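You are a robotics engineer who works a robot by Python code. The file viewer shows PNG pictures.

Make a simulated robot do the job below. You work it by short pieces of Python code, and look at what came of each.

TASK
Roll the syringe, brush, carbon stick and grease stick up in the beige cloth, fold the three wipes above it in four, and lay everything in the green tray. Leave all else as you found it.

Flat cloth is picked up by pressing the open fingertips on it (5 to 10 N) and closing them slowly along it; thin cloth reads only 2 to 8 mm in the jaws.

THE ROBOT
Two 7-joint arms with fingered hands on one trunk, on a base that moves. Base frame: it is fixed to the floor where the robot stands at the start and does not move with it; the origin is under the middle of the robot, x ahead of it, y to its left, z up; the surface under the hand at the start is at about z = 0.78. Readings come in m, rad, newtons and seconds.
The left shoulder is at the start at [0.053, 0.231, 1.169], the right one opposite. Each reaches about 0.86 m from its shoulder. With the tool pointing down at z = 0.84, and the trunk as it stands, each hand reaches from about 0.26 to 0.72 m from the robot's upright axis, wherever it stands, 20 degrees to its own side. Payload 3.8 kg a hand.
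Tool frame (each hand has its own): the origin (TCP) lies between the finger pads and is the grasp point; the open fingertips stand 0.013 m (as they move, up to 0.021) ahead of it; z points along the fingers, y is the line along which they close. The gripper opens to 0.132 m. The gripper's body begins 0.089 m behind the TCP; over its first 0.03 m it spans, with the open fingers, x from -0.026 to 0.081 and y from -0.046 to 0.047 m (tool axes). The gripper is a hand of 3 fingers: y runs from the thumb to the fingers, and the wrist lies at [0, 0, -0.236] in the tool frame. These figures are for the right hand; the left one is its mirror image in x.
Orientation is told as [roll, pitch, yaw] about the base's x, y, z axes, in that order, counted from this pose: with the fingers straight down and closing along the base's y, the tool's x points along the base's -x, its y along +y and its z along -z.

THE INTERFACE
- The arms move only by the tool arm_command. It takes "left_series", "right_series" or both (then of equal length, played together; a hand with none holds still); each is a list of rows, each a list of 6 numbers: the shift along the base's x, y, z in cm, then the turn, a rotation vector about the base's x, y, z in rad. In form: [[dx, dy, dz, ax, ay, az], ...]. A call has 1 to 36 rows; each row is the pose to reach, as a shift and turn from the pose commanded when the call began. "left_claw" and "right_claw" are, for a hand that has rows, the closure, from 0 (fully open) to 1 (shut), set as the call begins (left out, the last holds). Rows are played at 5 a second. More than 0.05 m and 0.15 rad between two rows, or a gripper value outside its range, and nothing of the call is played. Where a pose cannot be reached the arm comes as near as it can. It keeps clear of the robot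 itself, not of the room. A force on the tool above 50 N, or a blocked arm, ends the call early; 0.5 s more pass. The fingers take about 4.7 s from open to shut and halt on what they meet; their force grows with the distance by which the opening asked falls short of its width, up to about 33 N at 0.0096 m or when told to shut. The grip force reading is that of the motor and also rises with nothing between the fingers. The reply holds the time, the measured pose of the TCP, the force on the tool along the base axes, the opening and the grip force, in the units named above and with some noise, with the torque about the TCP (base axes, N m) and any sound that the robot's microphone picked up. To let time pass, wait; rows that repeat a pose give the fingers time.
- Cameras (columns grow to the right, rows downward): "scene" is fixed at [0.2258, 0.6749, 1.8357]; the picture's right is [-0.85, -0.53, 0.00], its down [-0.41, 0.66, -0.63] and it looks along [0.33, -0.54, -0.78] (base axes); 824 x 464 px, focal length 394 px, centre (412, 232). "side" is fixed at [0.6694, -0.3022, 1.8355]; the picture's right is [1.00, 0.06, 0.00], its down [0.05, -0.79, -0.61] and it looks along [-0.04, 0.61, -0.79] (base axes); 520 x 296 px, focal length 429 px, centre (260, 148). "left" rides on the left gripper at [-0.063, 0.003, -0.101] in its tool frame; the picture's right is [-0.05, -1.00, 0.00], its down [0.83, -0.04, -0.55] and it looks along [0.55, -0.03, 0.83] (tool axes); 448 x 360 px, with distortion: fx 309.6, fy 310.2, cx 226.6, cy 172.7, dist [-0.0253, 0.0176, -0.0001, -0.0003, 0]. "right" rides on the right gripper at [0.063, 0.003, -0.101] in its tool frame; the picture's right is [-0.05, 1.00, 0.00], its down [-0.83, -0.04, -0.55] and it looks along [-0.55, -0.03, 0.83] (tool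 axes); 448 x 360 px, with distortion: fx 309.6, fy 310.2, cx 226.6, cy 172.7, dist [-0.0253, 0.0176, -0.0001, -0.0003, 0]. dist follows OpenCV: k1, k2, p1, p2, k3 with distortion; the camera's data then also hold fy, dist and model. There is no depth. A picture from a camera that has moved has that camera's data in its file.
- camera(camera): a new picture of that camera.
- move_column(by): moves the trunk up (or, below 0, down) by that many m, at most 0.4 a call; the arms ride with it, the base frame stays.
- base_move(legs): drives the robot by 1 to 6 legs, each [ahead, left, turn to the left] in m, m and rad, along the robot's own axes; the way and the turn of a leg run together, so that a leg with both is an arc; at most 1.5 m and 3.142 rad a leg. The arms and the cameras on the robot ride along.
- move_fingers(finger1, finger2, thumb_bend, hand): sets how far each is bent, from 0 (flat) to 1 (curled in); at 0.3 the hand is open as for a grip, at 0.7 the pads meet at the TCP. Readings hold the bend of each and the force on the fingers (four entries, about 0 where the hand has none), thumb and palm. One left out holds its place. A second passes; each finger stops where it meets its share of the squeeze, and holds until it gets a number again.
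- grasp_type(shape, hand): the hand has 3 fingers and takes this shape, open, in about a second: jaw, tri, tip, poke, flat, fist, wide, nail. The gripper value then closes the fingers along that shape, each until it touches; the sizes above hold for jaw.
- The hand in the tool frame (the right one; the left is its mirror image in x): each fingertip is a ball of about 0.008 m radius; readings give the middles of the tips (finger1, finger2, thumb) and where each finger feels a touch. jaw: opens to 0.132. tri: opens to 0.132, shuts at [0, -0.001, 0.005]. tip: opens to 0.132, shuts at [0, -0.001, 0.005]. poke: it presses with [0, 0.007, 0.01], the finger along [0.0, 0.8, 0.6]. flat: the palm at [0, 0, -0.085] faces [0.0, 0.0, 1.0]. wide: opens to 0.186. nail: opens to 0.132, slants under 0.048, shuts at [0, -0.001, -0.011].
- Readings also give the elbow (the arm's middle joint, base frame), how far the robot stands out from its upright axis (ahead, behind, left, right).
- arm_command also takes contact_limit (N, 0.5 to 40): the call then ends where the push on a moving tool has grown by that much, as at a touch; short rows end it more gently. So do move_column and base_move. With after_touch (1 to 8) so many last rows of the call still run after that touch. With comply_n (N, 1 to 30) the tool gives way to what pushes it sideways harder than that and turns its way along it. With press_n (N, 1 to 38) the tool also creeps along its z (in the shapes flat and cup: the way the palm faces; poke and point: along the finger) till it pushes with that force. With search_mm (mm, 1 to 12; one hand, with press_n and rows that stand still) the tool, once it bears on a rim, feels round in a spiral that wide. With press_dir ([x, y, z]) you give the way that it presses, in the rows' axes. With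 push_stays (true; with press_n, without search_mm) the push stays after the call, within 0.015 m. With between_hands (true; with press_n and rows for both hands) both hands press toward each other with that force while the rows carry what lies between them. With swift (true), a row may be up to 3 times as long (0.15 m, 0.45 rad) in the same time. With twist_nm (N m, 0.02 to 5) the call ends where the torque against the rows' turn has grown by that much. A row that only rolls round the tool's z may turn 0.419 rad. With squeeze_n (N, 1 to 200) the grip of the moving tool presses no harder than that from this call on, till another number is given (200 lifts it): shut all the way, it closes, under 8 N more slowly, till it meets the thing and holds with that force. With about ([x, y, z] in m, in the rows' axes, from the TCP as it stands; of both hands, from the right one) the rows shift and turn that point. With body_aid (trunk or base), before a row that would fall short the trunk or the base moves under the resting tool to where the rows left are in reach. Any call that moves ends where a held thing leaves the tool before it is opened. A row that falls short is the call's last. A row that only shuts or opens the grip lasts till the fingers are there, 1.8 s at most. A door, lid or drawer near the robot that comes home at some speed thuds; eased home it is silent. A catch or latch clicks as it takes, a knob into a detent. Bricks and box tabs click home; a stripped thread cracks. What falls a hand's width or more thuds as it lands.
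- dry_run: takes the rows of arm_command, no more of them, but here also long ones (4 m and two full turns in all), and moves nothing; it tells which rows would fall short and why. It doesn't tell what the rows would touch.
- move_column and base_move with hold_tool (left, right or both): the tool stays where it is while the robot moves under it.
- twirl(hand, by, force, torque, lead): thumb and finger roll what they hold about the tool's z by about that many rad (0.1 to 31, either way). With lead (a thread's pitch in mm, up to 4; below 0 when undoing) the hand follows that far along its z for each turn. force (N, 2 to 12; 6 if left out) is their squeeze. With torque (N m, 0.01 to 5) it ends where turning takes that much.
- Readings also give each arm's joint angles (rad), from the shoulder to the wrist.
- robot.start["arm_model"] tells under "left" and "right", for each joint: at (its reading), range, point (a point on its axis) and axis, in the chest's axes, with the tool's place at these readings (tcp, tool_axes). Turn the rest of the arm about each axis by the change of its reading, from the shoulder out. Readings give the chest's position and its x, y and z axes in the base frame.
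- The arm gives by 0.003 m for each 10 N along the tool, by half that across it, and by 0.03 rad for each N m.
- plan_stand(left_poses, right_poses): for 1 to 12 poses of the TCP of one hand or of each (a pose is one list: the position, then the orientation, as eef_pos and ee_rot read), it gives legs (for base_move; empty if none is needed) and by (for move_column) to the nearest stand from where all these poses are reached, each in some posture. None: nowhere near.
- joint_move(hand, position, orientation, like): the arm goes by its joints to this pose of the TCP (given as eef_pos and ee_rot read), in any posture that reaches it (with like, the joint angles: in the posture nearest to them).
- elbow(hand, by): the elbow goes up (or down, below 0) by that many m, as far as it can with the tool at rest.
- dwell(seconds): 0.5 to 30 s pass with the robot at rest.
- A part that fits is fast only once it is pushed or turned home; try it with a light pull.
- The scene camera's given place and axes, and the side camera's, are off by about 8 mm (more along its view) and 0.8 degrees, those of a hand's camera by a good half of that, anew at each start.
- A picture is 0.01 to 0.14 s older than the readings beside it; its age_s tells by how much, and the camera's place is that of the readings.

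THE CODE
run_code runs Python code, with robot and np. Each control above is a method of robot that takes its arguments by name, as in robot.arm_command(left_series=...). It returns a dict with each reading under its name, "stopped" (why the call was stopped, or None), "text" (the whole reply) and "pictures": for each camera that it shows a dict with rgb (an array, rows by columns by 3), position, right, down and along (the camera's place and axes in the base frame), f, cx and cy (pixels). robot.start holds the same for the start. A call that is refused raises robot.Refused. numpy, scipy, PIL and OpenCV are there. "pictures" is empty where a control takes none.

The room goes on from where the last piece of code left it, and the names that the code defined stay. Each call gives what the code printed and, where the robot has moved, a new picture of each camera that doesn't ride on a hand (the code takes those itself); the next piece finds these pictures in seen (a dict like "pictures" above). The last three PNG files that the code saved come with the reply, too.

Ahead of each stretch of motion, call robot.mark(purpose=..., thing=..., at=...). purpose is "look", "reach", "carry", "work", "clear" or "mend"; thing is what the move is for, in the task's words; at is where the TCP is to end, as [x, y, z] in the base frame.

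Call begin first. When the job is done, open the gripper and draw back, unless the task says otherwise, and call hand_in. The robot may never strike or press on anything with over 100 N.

Request:
begin()

```text
The code runs in /workdir/runs/start0.
t: 0.0
left_eef_pos: [0.3561, 0.3324, 1.3368]
left_ee_rot: [-0.002, -0.007, 0.007]
left_force: [0.0, 0.0, 0.0]
left_wrist_torque: [0.0, 0.0, 0.0]
left_grip_width: 0.1319
left_grasp_force: 0.1
left_shape: jaw
left_bend: [0.3, 0.3, 0.3]
left_finger forces: [0.0, 0.0, 0.1, 0.1, 0.0, 0.0]
left_fingertips: [[-0.012, 0.0741, 0.005], [0.0122, 0.0743, 0.0048], [0.0002, -0.0749, 0.0042]]
left_joint angles: [2.944, 0.138, 1.806, 1.386, -2.459, -2.005, 0.524]
left_elbow: [0.2109, 0.115, 1.4261]
right_eef_pos: [0.51, 0.0289, 0.9891]
right_ee_rot: [0.005, -0.007, -0.002]
right_force: [0.0, 0.0, 0.0]
right_wrist_torque: [0.0, 0.0, 0.0]
right_grip_width: 0.1319
right_grasp_force: 0.2
right_shape: jaw
right_bend: [0.3, 0.3, 0.3]
right_finger forces: [0.0, 0.0, 0.0, 0.0, 0.2, 0.1]
right_fingertips: [[0.0118, 0.0741, 0.0047], [-0.0122, 0.074, 0.0048], [-0.0002, -0.0748, 0.0038]]
right_joint angles: [1.916, 0.52, -1.161, 1.344, 1.611, -1.712, -0.328]
right_elbow: [0.386, -0.241, 1.1799]
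trunk travel left (down, up): [-0.435, 0.046]
robot x, y, heading: [-0.0023, -0.0027, -0.004]
stands out: [0.56, 0.28, 0.41, 0.32]
chest position: [0.0178, -0.0002, 1.1395]
chest axes: [[0.9502, 0.0, -0.3118], [0.0, 1.0, 0.0], [0.3118, 0.0, 0.9502]]
at 0 s; pictures: scene, side
```

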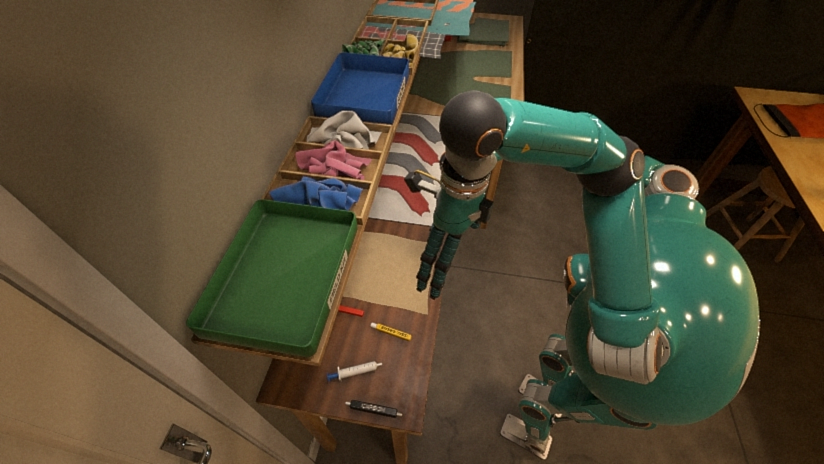

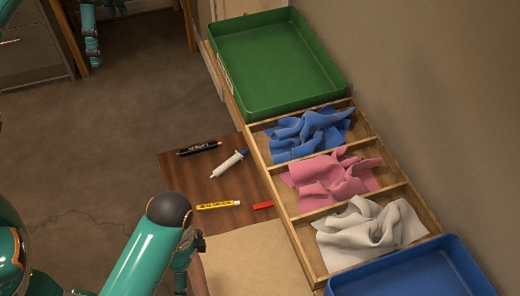

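```python
import numpy as np, cv2, json
from PIL import Image
print(robot.start.keys())
print(json.dumps(robot.start['arm_model'],default=str))
P={}
for c in ['scene','side','left','right']:
    r=robot.camera(camera=c); P[c]=r['pictures'][c]
    print(c,{k:v for k,v in P[c].items() if k!='rgb'})
def save(name,p,s=2,crop=None):
    im=p['rgb'] if isinstance(p,dict) else p
    if crop: im=im[crop[1]:crop[3],crop[0]:crop[2]]
    im=cv2.resize(im,None,fx=s,fy=s,interpolation=cv2.INTER_CUBIC)
    Image.fromarray(im).save(name)
save('a.png',P['scene'],3,(160,0,560,464))
save('b.png',P['side'],3)
save('c.png',np.hstack([P['left']['rgb'],P['right']['rgb']]),2)
```

```text
dict_keys(['stopped', 'text', 't', 'left_eef_pos', 'left_ee_rot', 'left_force', 'left_wrist_torque', 'left_grip_width', 'left_grasp_force', 'left_shape', 'left_bend', 'left_finger forces', 'left_fingertips', 'left_joint angles', 'left_elbow', 'right_eef_pos', 'right_ee_rot', 'right_force', 'right_wrist_torque', 'right_grip_width', 'right_grasp_force', 'right_shape', 'right_bend', 'right_finger forces', 'right_fingertips', 'right_joint angles', 'right_elbow', 'trunk travel left (down, up)', 'robot x, y, heading', 'stands out', 'chest position', 'chest axes', 'pictures', 'arm_model'])
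{"left": {"at": [2.94454, 0.1384, 1.80642, 1.38579, -2.45917, -2.00556, 0.5243], "range": [[-1.15192, 2.96706], [-0.40143, 2.56563], [-2.56563, 2.56563], [0.03491, 2.51327], [-2.86234, 2.86234], [-2.00713, 2.00713], [-3.00197, 3.00197]], "point": [[0.02, 0.1739, 0.0], [0.024, 0.231, 0.0386], [0.0427, 0.1884, 0.1234], [0.094, 0.1154, 0.3328], [0.1259, 0.1729, 0.4077], [0.1847, 0.3326, 0.5173], [0.2022, 0.3326, 0.4651]], "axis": [[0.0, -0.9553, -0.2955], [-0.9806, -0.0579, 0.1871], [-0.1933, 0.4397, -0.8771], [-0.9462, 0.153, 0.2852], [-0.2907, -0.7891, -0.5412], [0.824, -0.4939, 0.2775], [-0.3186, 0.0011, 0.9479]], "slides": [false, false, false, false, false, false, false], "tcp": [0.26, 0.3324, 0.2932], "tool_axes": [[-0.9479, -0.0077, -0.3186], [-0.0069, 1.0, -0.0035], [0.3186, -0.0011, -0.9479]]}, "right": {"at": [1.9169, 0.51941, -1.16099, 1.34373, 1.61042, -1.71182, -0.3283], "range": [[-1.15192, 2.96706], [-0.40143, 2.56563], [-2.56563, 2.56563], [0.03491, 2.51327], [-2.86234, 2.86234], [-2.00713, 2.00713], [-3.00197, 3.00197]], "point": [[0.02, -0.1739, 0.0], [0.0392, -0.2348, 0.0261], [0.128, -0.2455, 0.0629], [0.3368, -0.2411, 0.1535], [0.3874, -0.1618, 0.1863], [0.4396, 0.0277, 0.2348], [0.4571, 0.0279, 0.1827]], "axis": [[0.0, -0.9553, 0.2955], [0.3393, -0.278, -0.8987], [0.9181, -0.11, 0.3807], [-0.3928, -0.1253, 0.9111], [0.2578, 0.936, 0.2398], [0.8976, -0.3239, 0.2989], [0.3177, 0.0053, -0.9482]], "slides": [false, false, false, false, false, false, false], "tcp": [0.5147, 0.0289, 0.0107], "tool_axes": [[-0.9482, 0.0016, -0.3177], [-0.0002, 1.0, 0.0055], [0.3177, 0.0053, -0.9482]]}}
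scene {'position': array([0.2258, 0.6749, 1.8357]), 'right': array([-0.8489, -0.5286,  0.    ]), 'down': array([-0.4099,  0.6583, -0.6314]), 'along': array([ 0.3337, -0.536 , -0.7754]), 'f': 393.6, 'cx': 412.0, 'cy': 232.0, 'age_s': 0.053}
side {'position': array([ 0.6694, -0.3022,  1.8355]), 'right': array([0.998 , 0.0632, 0.    ]), 'down': array([ 0.05  , -0.7907, -0.6102]), 'along': array([-0.0385,  0.6089, -0.7923]), 'f': 429.4, 'cx': 260.0, 'cy': 148.0, 'age_s': 0.086}
left {'position': array([0.4185, 0.3358, 1.4374]), 'right': array([ 6.000e-02, -9.982e-01,  4.000e-04]), 'down': array([-0.834 , -0.0499,  0.5494]), 'along': array([-0.5484, -0.0332, -0.8356]), 'f': 309.6, 'cx': 226.6, 'cy': 172.7, 'fy': 310.2, 'dist': array([-0.0253,  0.0176, -0.0001, -0.0003,  0.    ]), 'model': 'radial', 'age_s': 0.032}
right {'position': array([0.4464, 0.0316, 1.089 ]), 'right': array([0.0532, 0.9986, 0.0067]), 'down': array([ 0.8272, -0.0479,  0.5597]), 'along': array([ 0.5593, -0.0242, -0.8286]), 'f': 309.6, 'cx': 226.6, 'cy': 172.7, 'fy': 310.2, 'dist': array([-0.0253,  0.0176, -0.0001, -0.0003,  0.    ]), 'model': 'radial', 'age_s': 0.023}
at 0 s; pictures: a.png, b.png, c.png
```

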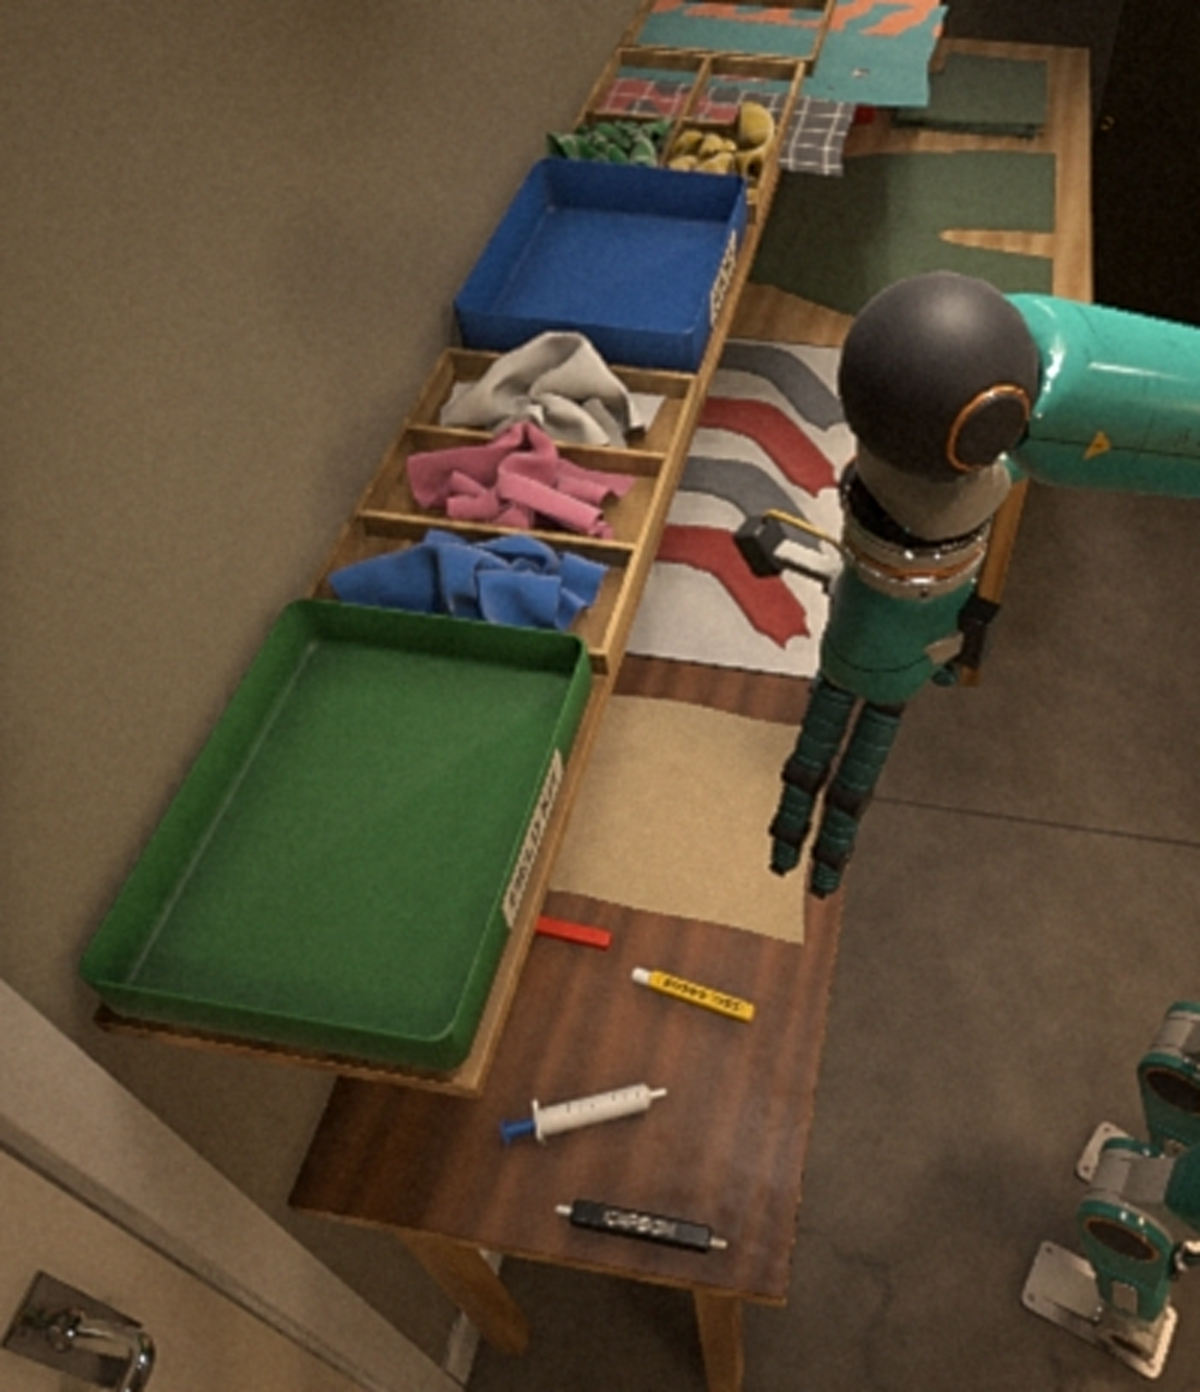

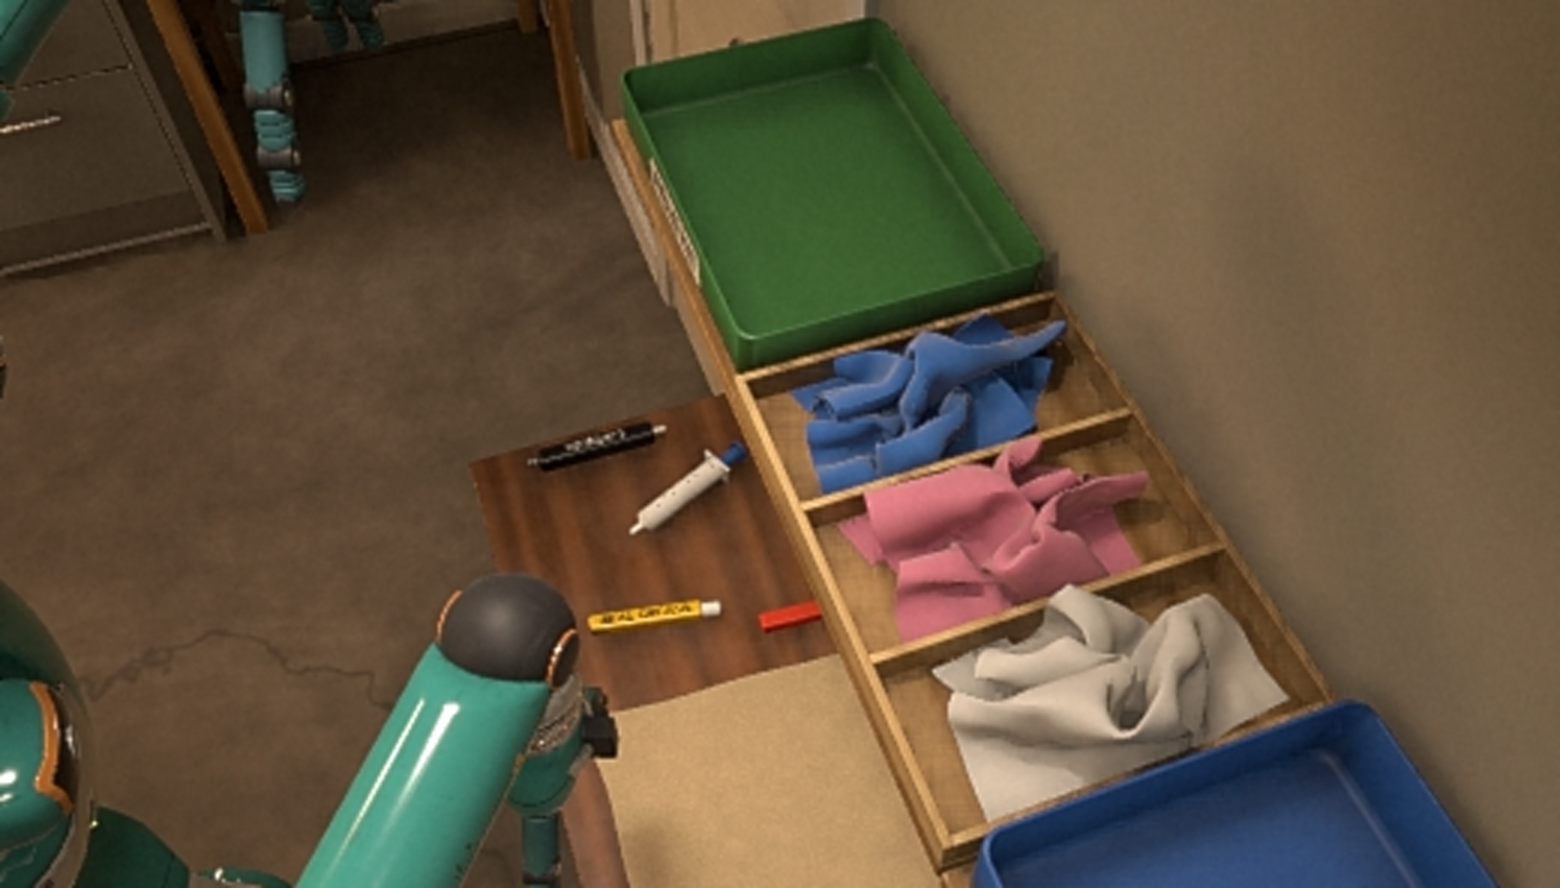

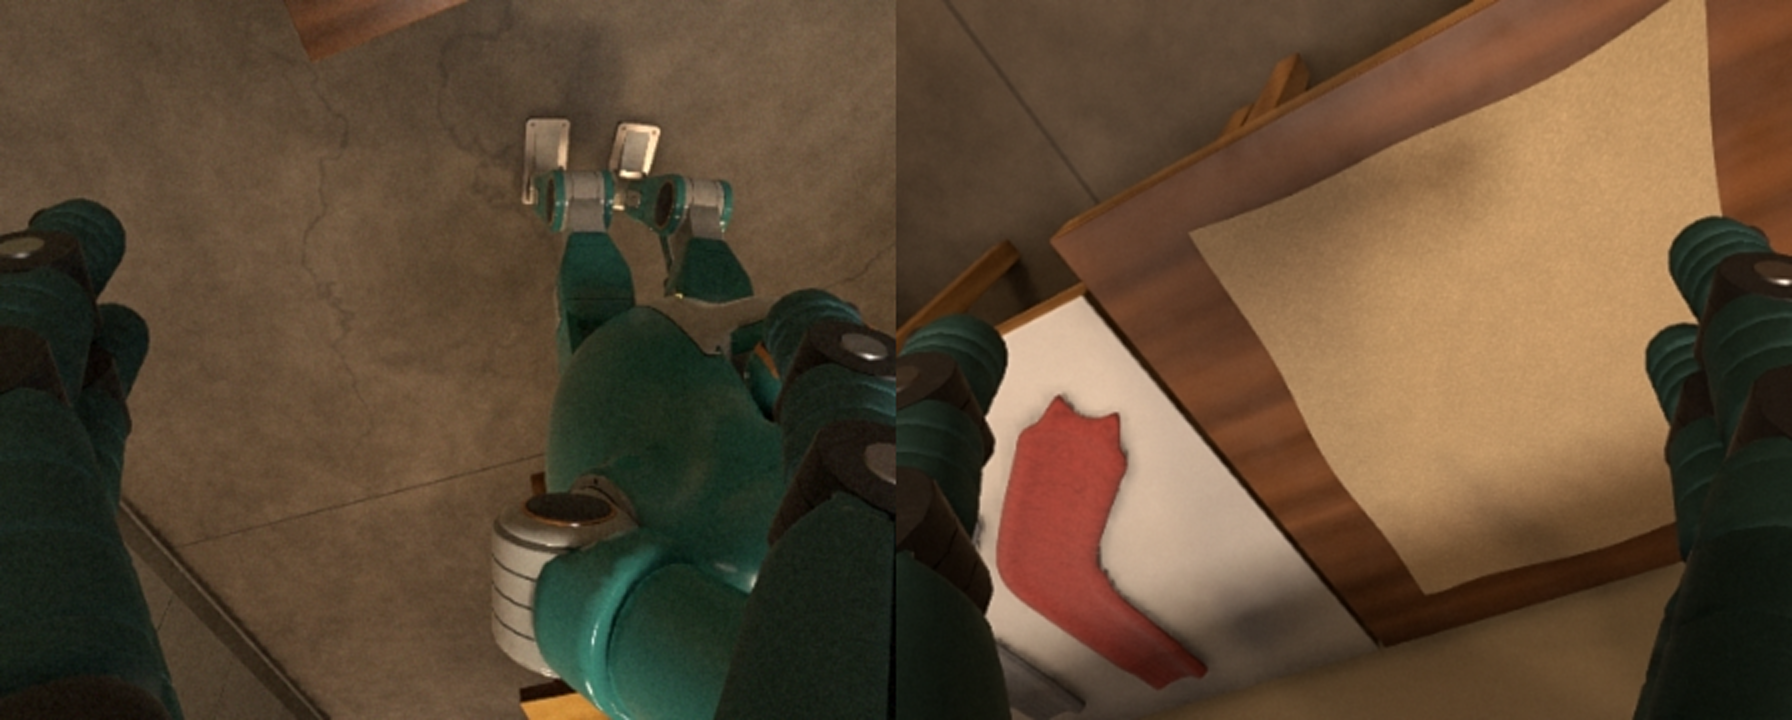

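```python
def ray(p,u,v):
    if 'dist' in p:
        K=np.array([[p['f'],0,p['cx']],[0,p['fy'],p['cy']],[0,0,1]])
        x,y=cv2.undistortPoints(np.array([[[u,v]]],float),K,np.array(p['dist']))[0,0]
    else:
        x,y=(u-p['cx'])/p['f'],(v-p['cy'])/p['f']
    d=x*np.array(p['right'])+y*np.array(p['down'])+np.array(p['along'])
    return np.array(p['position']),d/np.linalg.norm(d)
def onz(p,u,v,z):
    o,d=ray(p,u,v); return o+d*(z-o[2])/d[2]
def tri(*obs):
    A=np.zeros((3,3));b=np.zeros(3);R=[]
    for p,u,v in obs:
        o,d=ray(p,u,v);M=np.eye(3)-np.outer(d,d);A+=M;b+=M@o;R.append((o,M))
    X=np.linalg.solve(A,b)
    return X,[float(np.linalg.norm(M@(X-o))) for o,M in R]
def proj(p,X):
    X=np.atleast_2d(X)-p['position']
    c=np.stack([X@p['right'],X@p['down'],X@p['along']],1)
    x,y=c[:,0]/c[:,2],c[:,1]/c[:,2]
    if 'dist' in p:
        r2=x*x+y*y;k=p['dist'];s=1+k[0]*r2+k[1]*r2*r2
        return np.stack([x*s*p['f']+p['cx'],y*s*p['fy']+p['cy']],1)
    return np.stack([x*p['f']+p['cx'],y*p['f']+p['cy']],1)
np.set_printoptions(precision=4,suppress=True,linewidth=160)
S=lambda u,v:(P['scene'],160+(u+.5)/3-.5,(v+.5)/3-.5)
D=lambda u,v:(P['side'],(u+.5)/3-.5,(v+.5)/3-.5)
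Rr=lambda u,v:(P['right'],(u-896+.5)/2-.5,(v+.5)/2-.5)
Ll=lambda u,v:(P['left'],(u+.5)/2-.5,(v+.5)/2-.5)
pts={
'table FL':[S(786,1300),D(470,463),Ll(311,60)],
'carbon a':[S(726,1244),D(529,463)],
'carbon b':[S(557,1210),D(665,429)],
'syr tip':[S(666,1092),D(631,532)],
'syr end':[S(503,1133),D(742,449)],
'grease a':[S(752,1012),D(589,624)],
'grease b':[S(633,974),D(720,607)],
'brush a':[S(610,938),D(761,621)],
'tray far-front top':[S(455,1040),D(625,72)],
'tray far-back top':[S(82,972),D(878,19)],
'tray near-front top':[S(586,638),D(745,338)],
'tray near-back top':[S(292,602),D(1043,259)],
'bin0 front':[S(607,657),D(738,379)],
'bin1 front':[S(634,547),D(803,509)],
'bin2 front':[S(664,456),D(872,661)],
'bin3 front':[S(694,376),D(944,842)],
'bin1 back':[S(357,514),D(1131,411)],
'bin2 back':[S(407,427),D(1224,545)],
'shelf end front':[S(481,1088),D(612,122)],
'white top':[S(572,334),D(1070,586)],
'pink top':[S(527,422),D(1030,438)],
}
for k,o in pts.items():
    X,e=tri(*o);print(k,X,np.round(e,4))
for k,o in {'cloth FL':S(803,942),'cloth FR':Rr(1190,233),'cloth BR':Rr(1427,595),'table FR':Rr(1052,238),'table BR':Rr(1381,646),'table BL':S(290,1200),'table FL':S(786,1300),'tFL side':D(470,463),'tFL left':Ll(311,60),'cloth left':Rr(1718,200),'cloth left2':Rr(1704,0),'cloth back':Rr(1675,523),'cl':S(552,891),'cl2':D(836,655)}.items():
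    print(k,onz(*o,0.78))
```

```text
table FL [0.3141 0.467  0.7861] [0.0116 0.0114 0.0011]
carbon a [0.3774 0.4599 0.7999] [0.0105 0.0105]
carbon b [0.5096 0.5121 0.8018] [0.0118 0.0118]
syr tip [0.4908 0.3827 0.802 ] [0.0103 0.0103]
syr end [0.589  0.488  0.8053] [0.01 0.01]
grease a [0.4661 0.2789 0.8029] [0.01 0.01]
grease b [0.583  0.3059 0.8005] [0.0095 0.0095]
brush a [0.6219 0.2897 0.807 ] [0.009 0.009]
tray far-front top [0.499  0.5376 1.2162] [0.0057 0.0057]
tray far-back top [0.6971 0.6185 1.2213] [0.0089 0.0089]
tray near-front top [0.616  0.2637 1.2166] [0.0066 0.0066]
tray near-back top [0.8138 0.3498 1.2181] [0.0074 0.0074]
bin0 front [0.611  0.2519 1.1883] [0.0057 0.0057]
bin1 front [0.6598 0.1493 1.1899] [0.0061 0.0061]
bin2 front [0.7031 0.0471 1.1909] [0.0052 0.0052]
bin3 front [ 0.7415 -0.0555  1.1941] [0.0051 0.0051]
bin1 back [0.8672 0.2391 1.1924] [0.0067 0.0067]
bin2 back [0.91   0.1363 1.1938] [0.0049 0.0049]
shelf end front [0.4863 0.5396 1.1672] [0.0089 0.0089]
white top [0.7937 0.0462 1.2782] [0.0005 0.0005]
pink top [0.7737 0.1434 1.2666] [0.0076 0.0076]
cloth FL [0.4769 0.1857 0.78  ]
cloth FR [ 0.5772 -0.0591  0.78  ]
cloth BR [0.908  0.0735 0.78  ]
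table FR [ 0.5757 -0.134   0.78  ]
table BR [0.9822 0.0334 0.78  ]
table BL [0.726  0.6279 0.78  ]
table FL [0.3254 0.4703 0.78  ]
tFL side [0.302  0.4657 0.78  ]
tFL left [0.3124 0.4691 0.78  ]
cloth left [0.574  0.2207 0.78  ]
cloth left2 [0.4802 0.1888 0.78  ]
cloth back [0.8304 0.2599 0.78  ]
cl [0.7226 0.2713 0.78  ]
cl2 [0.6839 0.2691 0.78  ]
at 0 s; pictures: none, as the robot has not moved
```

```python
import time
from scipy.spatial.transform import Rotation as Rot
from scipy.optimize import least_squares
def cam(c,n=1):
    ims=[]
    for i in range(n):
        p=robot.camera(camera=c)['pictures'][c]; ims.append(p['rgb'].astype(float))
    p=dict(p); p['rgb']=np.clip(np.mean(ims,0),0,255).astype(np.uint8); return p
t0=time.time()
for c in ['scene','side','left','right']: P[c]=cam(c,4)
print(time.time()-t0)
AM=robot.start['arm_model']
def fk(h,q):
    m=AM[h];R=np.eye(3);t=np.zeros(3);pts=[];axs=[]
    for i in range(7):
        a=np.array(m['axis'][i],float);a/=np.linalg.norm(a);p=np.array(m['point'][i])
        pts.append(R@p+t);axs.append(R@a)
        Ri=Rot.from_rotvec(a*(q[i]-m['at'][i])).as_matrix()
        t=R@(p-Ri@p)+t;R=R@Ri
    return R@np.array(m['tcp'])+t,R@np.array(m['tool_axes']).T,np.array(pts),np.array(axs)
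for h in ['left','right']:
    p,R,pts,axs=fk(h,np.zeros(7));print(h,p,R,pts,axs,sep='\n')
def grid(name,p,crop,s,step=20):
    im=cv2.resize(p['rgb'][crop[1]:crop[3],crop[0]:crop[2]],None,fx=s,fy=s,interpolation=cv2.INTER_CUBIC)
    im=(255*(im/255.)**0.75).astype(np.uint8)
    for u in range(-(-crop[0]//step)*step,crop[2],step):
        x=int((u-crop[0]+.5)*s);cv2.line(im,(x,0),(x,8),(255,255,0),1);cv2.putText(im,str(u),(x+2,20),0,.4,(255,255,0),1)
    for v in range(-(-crop[1]//step)*step,crop[3],step):
        y=int((v-crop[1]+.5)*s);cv2.line(im,(0,y),(8,y),(255,255,0),1);cv2.putText(im,str(v),(10,y+4),0,.4,(255,255,0),1)
    Image.fromarray(im).save(name)
grid('a.png',P['scene'],(180,200,460,450),5)
grid('b.png',P['side'],(240,90,450,290),7)
grid('c.png',P['scene'],(250,95,410,235),8)
```

```text
4.697204828262329
left
[ 0.0201  0.2429 -0.8564]
[[ 0.      1.     -0.0001]
 [ 1.     -0.0001 -0.0001]
 [-0.0001 -0.0001 -1.    ]]
[[ 0.02    0.1739  0.    ]
 [ 0.02    0.2429  0.    ]
 [ 0.02    0.2429 -0.0967]
 [ 0.0496  0.2429 -0.3224]
 [ 0.02    0.2429 -0.4176]
 [ 0.0201  0.2429 -0.62  ]
 [ 0.0201  0.2429 -0.6751]]
[[ 0.     -0.9553 -0.2955]
 [ 1.      0.     -0.0001]
 [ 0.0001 -0.      1.    ]
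 [ 0.0001 -1.      0.    ]
 [ 0.      0.      1.    ]
 [-0.     -1.      0.    ]
 [ 0.0001  0.0001  1.    ]]
right
[ 0.0201 -0.243  -0.8564]
[[ 0.0001  1.      0.0003]
 [ 1.     -0.0001  0.    ]
 [ 0.      0.0002 -1.    ]]
[[ 0.02   -0.1739  0.    ]
 [ 0.02   -0.2429 -0.    ]
 [ 0.02   -0.2429 -0.0967]
 [ 0.0496 -0.2429 -0.3225]
 [ 0.0201 -0.243  -0.4176]
 [ 0.0201 -0.2429 -0.62  ]
 [ 0.02   -0.243  -0.675 ]]
[[ 0.     -0.9553  0.2955]
 [-1.     -0.     -0.0001]
 [ 0.0001  0.0001 -1.    ]
 [-0.     -1.     -0.0001]
 [ 0.0002  0.0001 -1.    ]
 [-0.0001 -1.     -0.    ]
 [ 0.0003  0.     -1.    ]]
at 0 s; pictures: a.png, b.png, c.png
```

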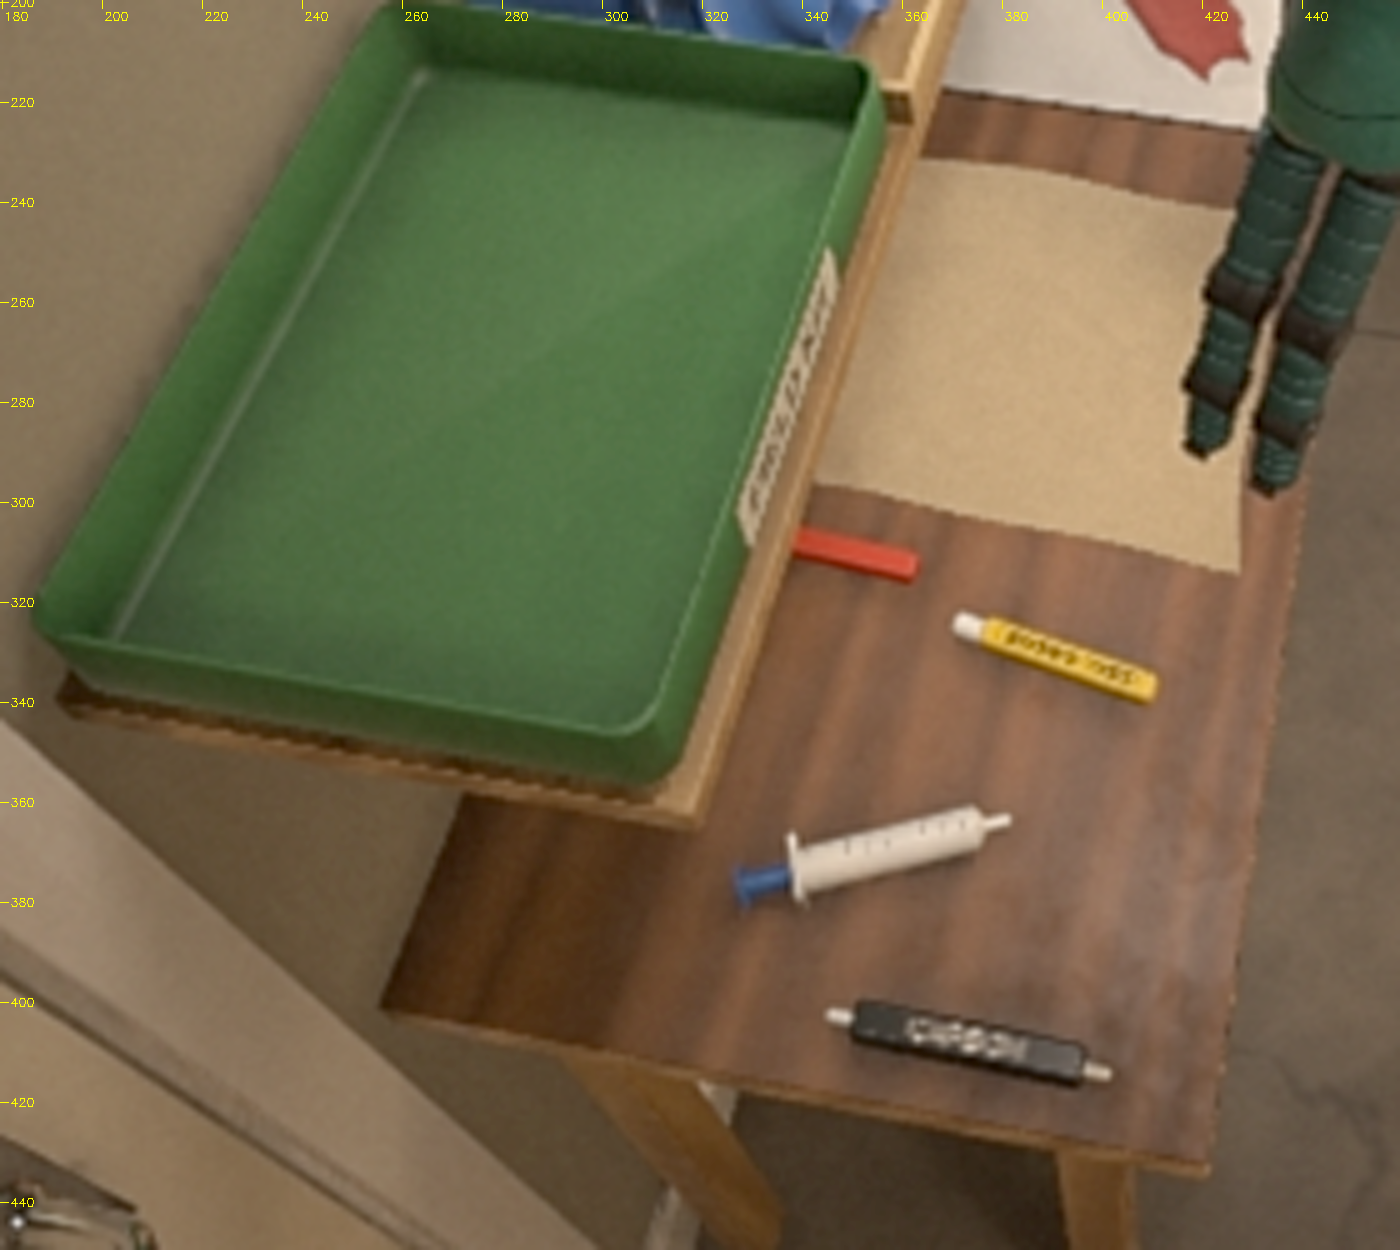

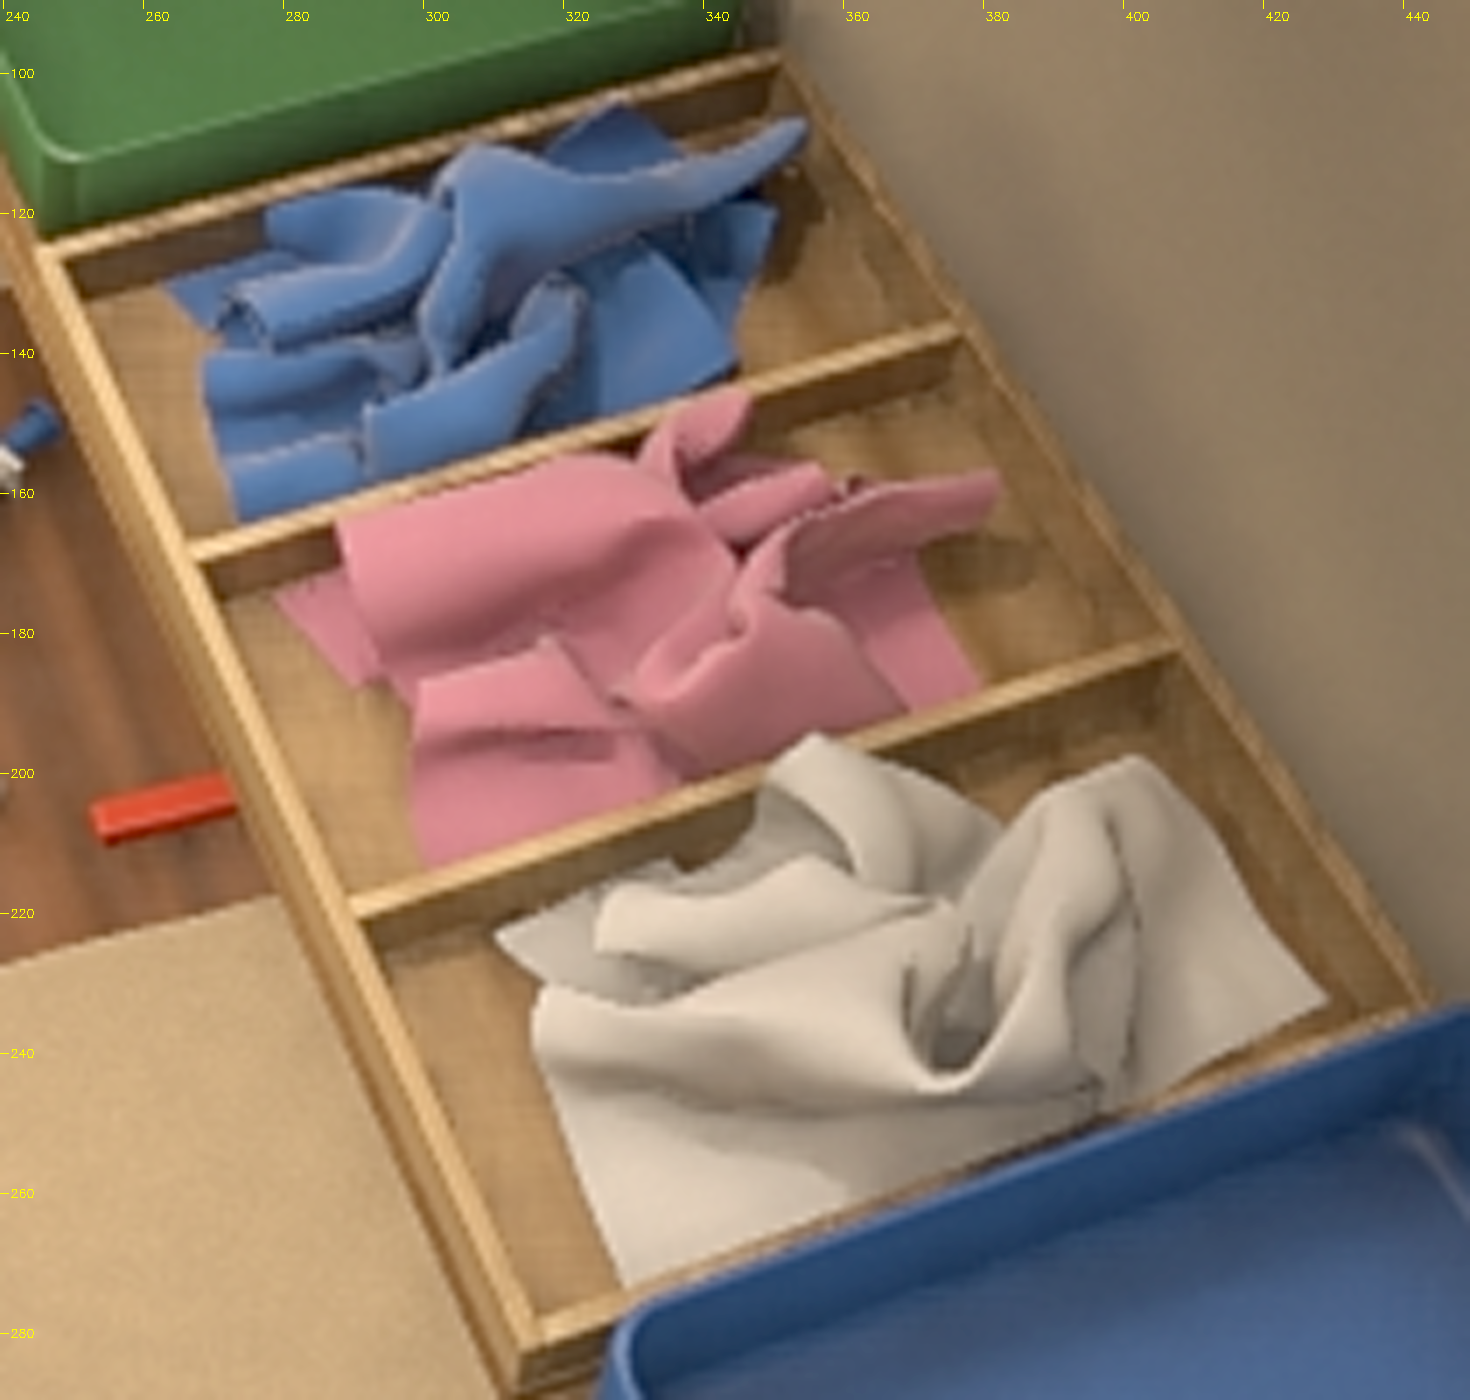

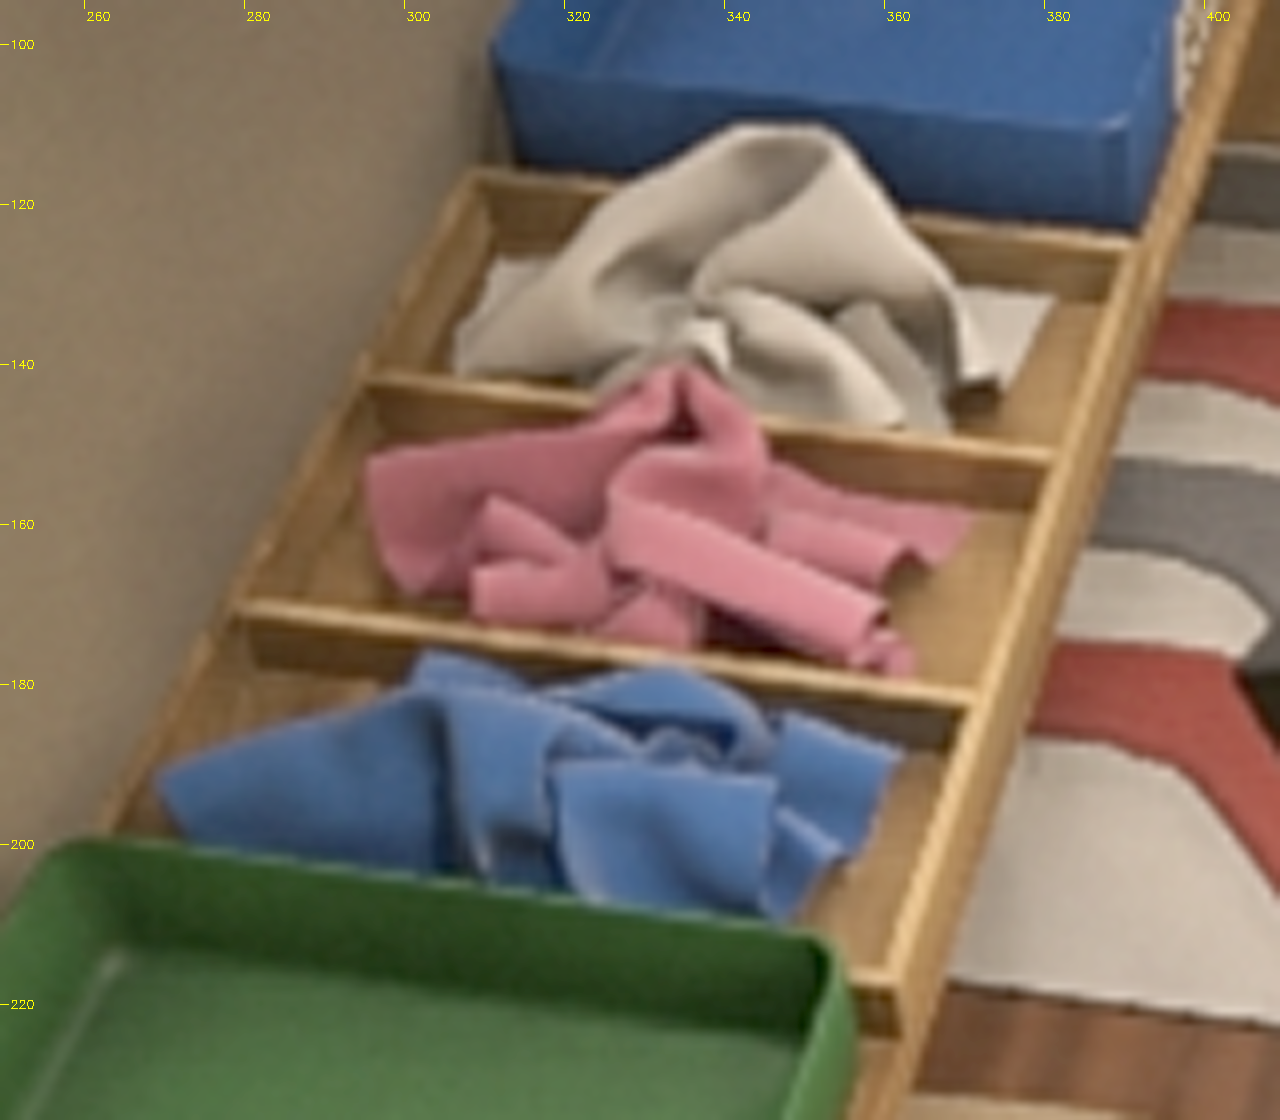

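```python
grid('a.png',P['side'],(60,0,360,296),5)
grid('b.png',P['right'],(0,0,448,360),3)
grid('c.png',P['left'],(100,0,300,100),5)
```

```text
at 0 s; pictures: a.png, b.png, c.png
```

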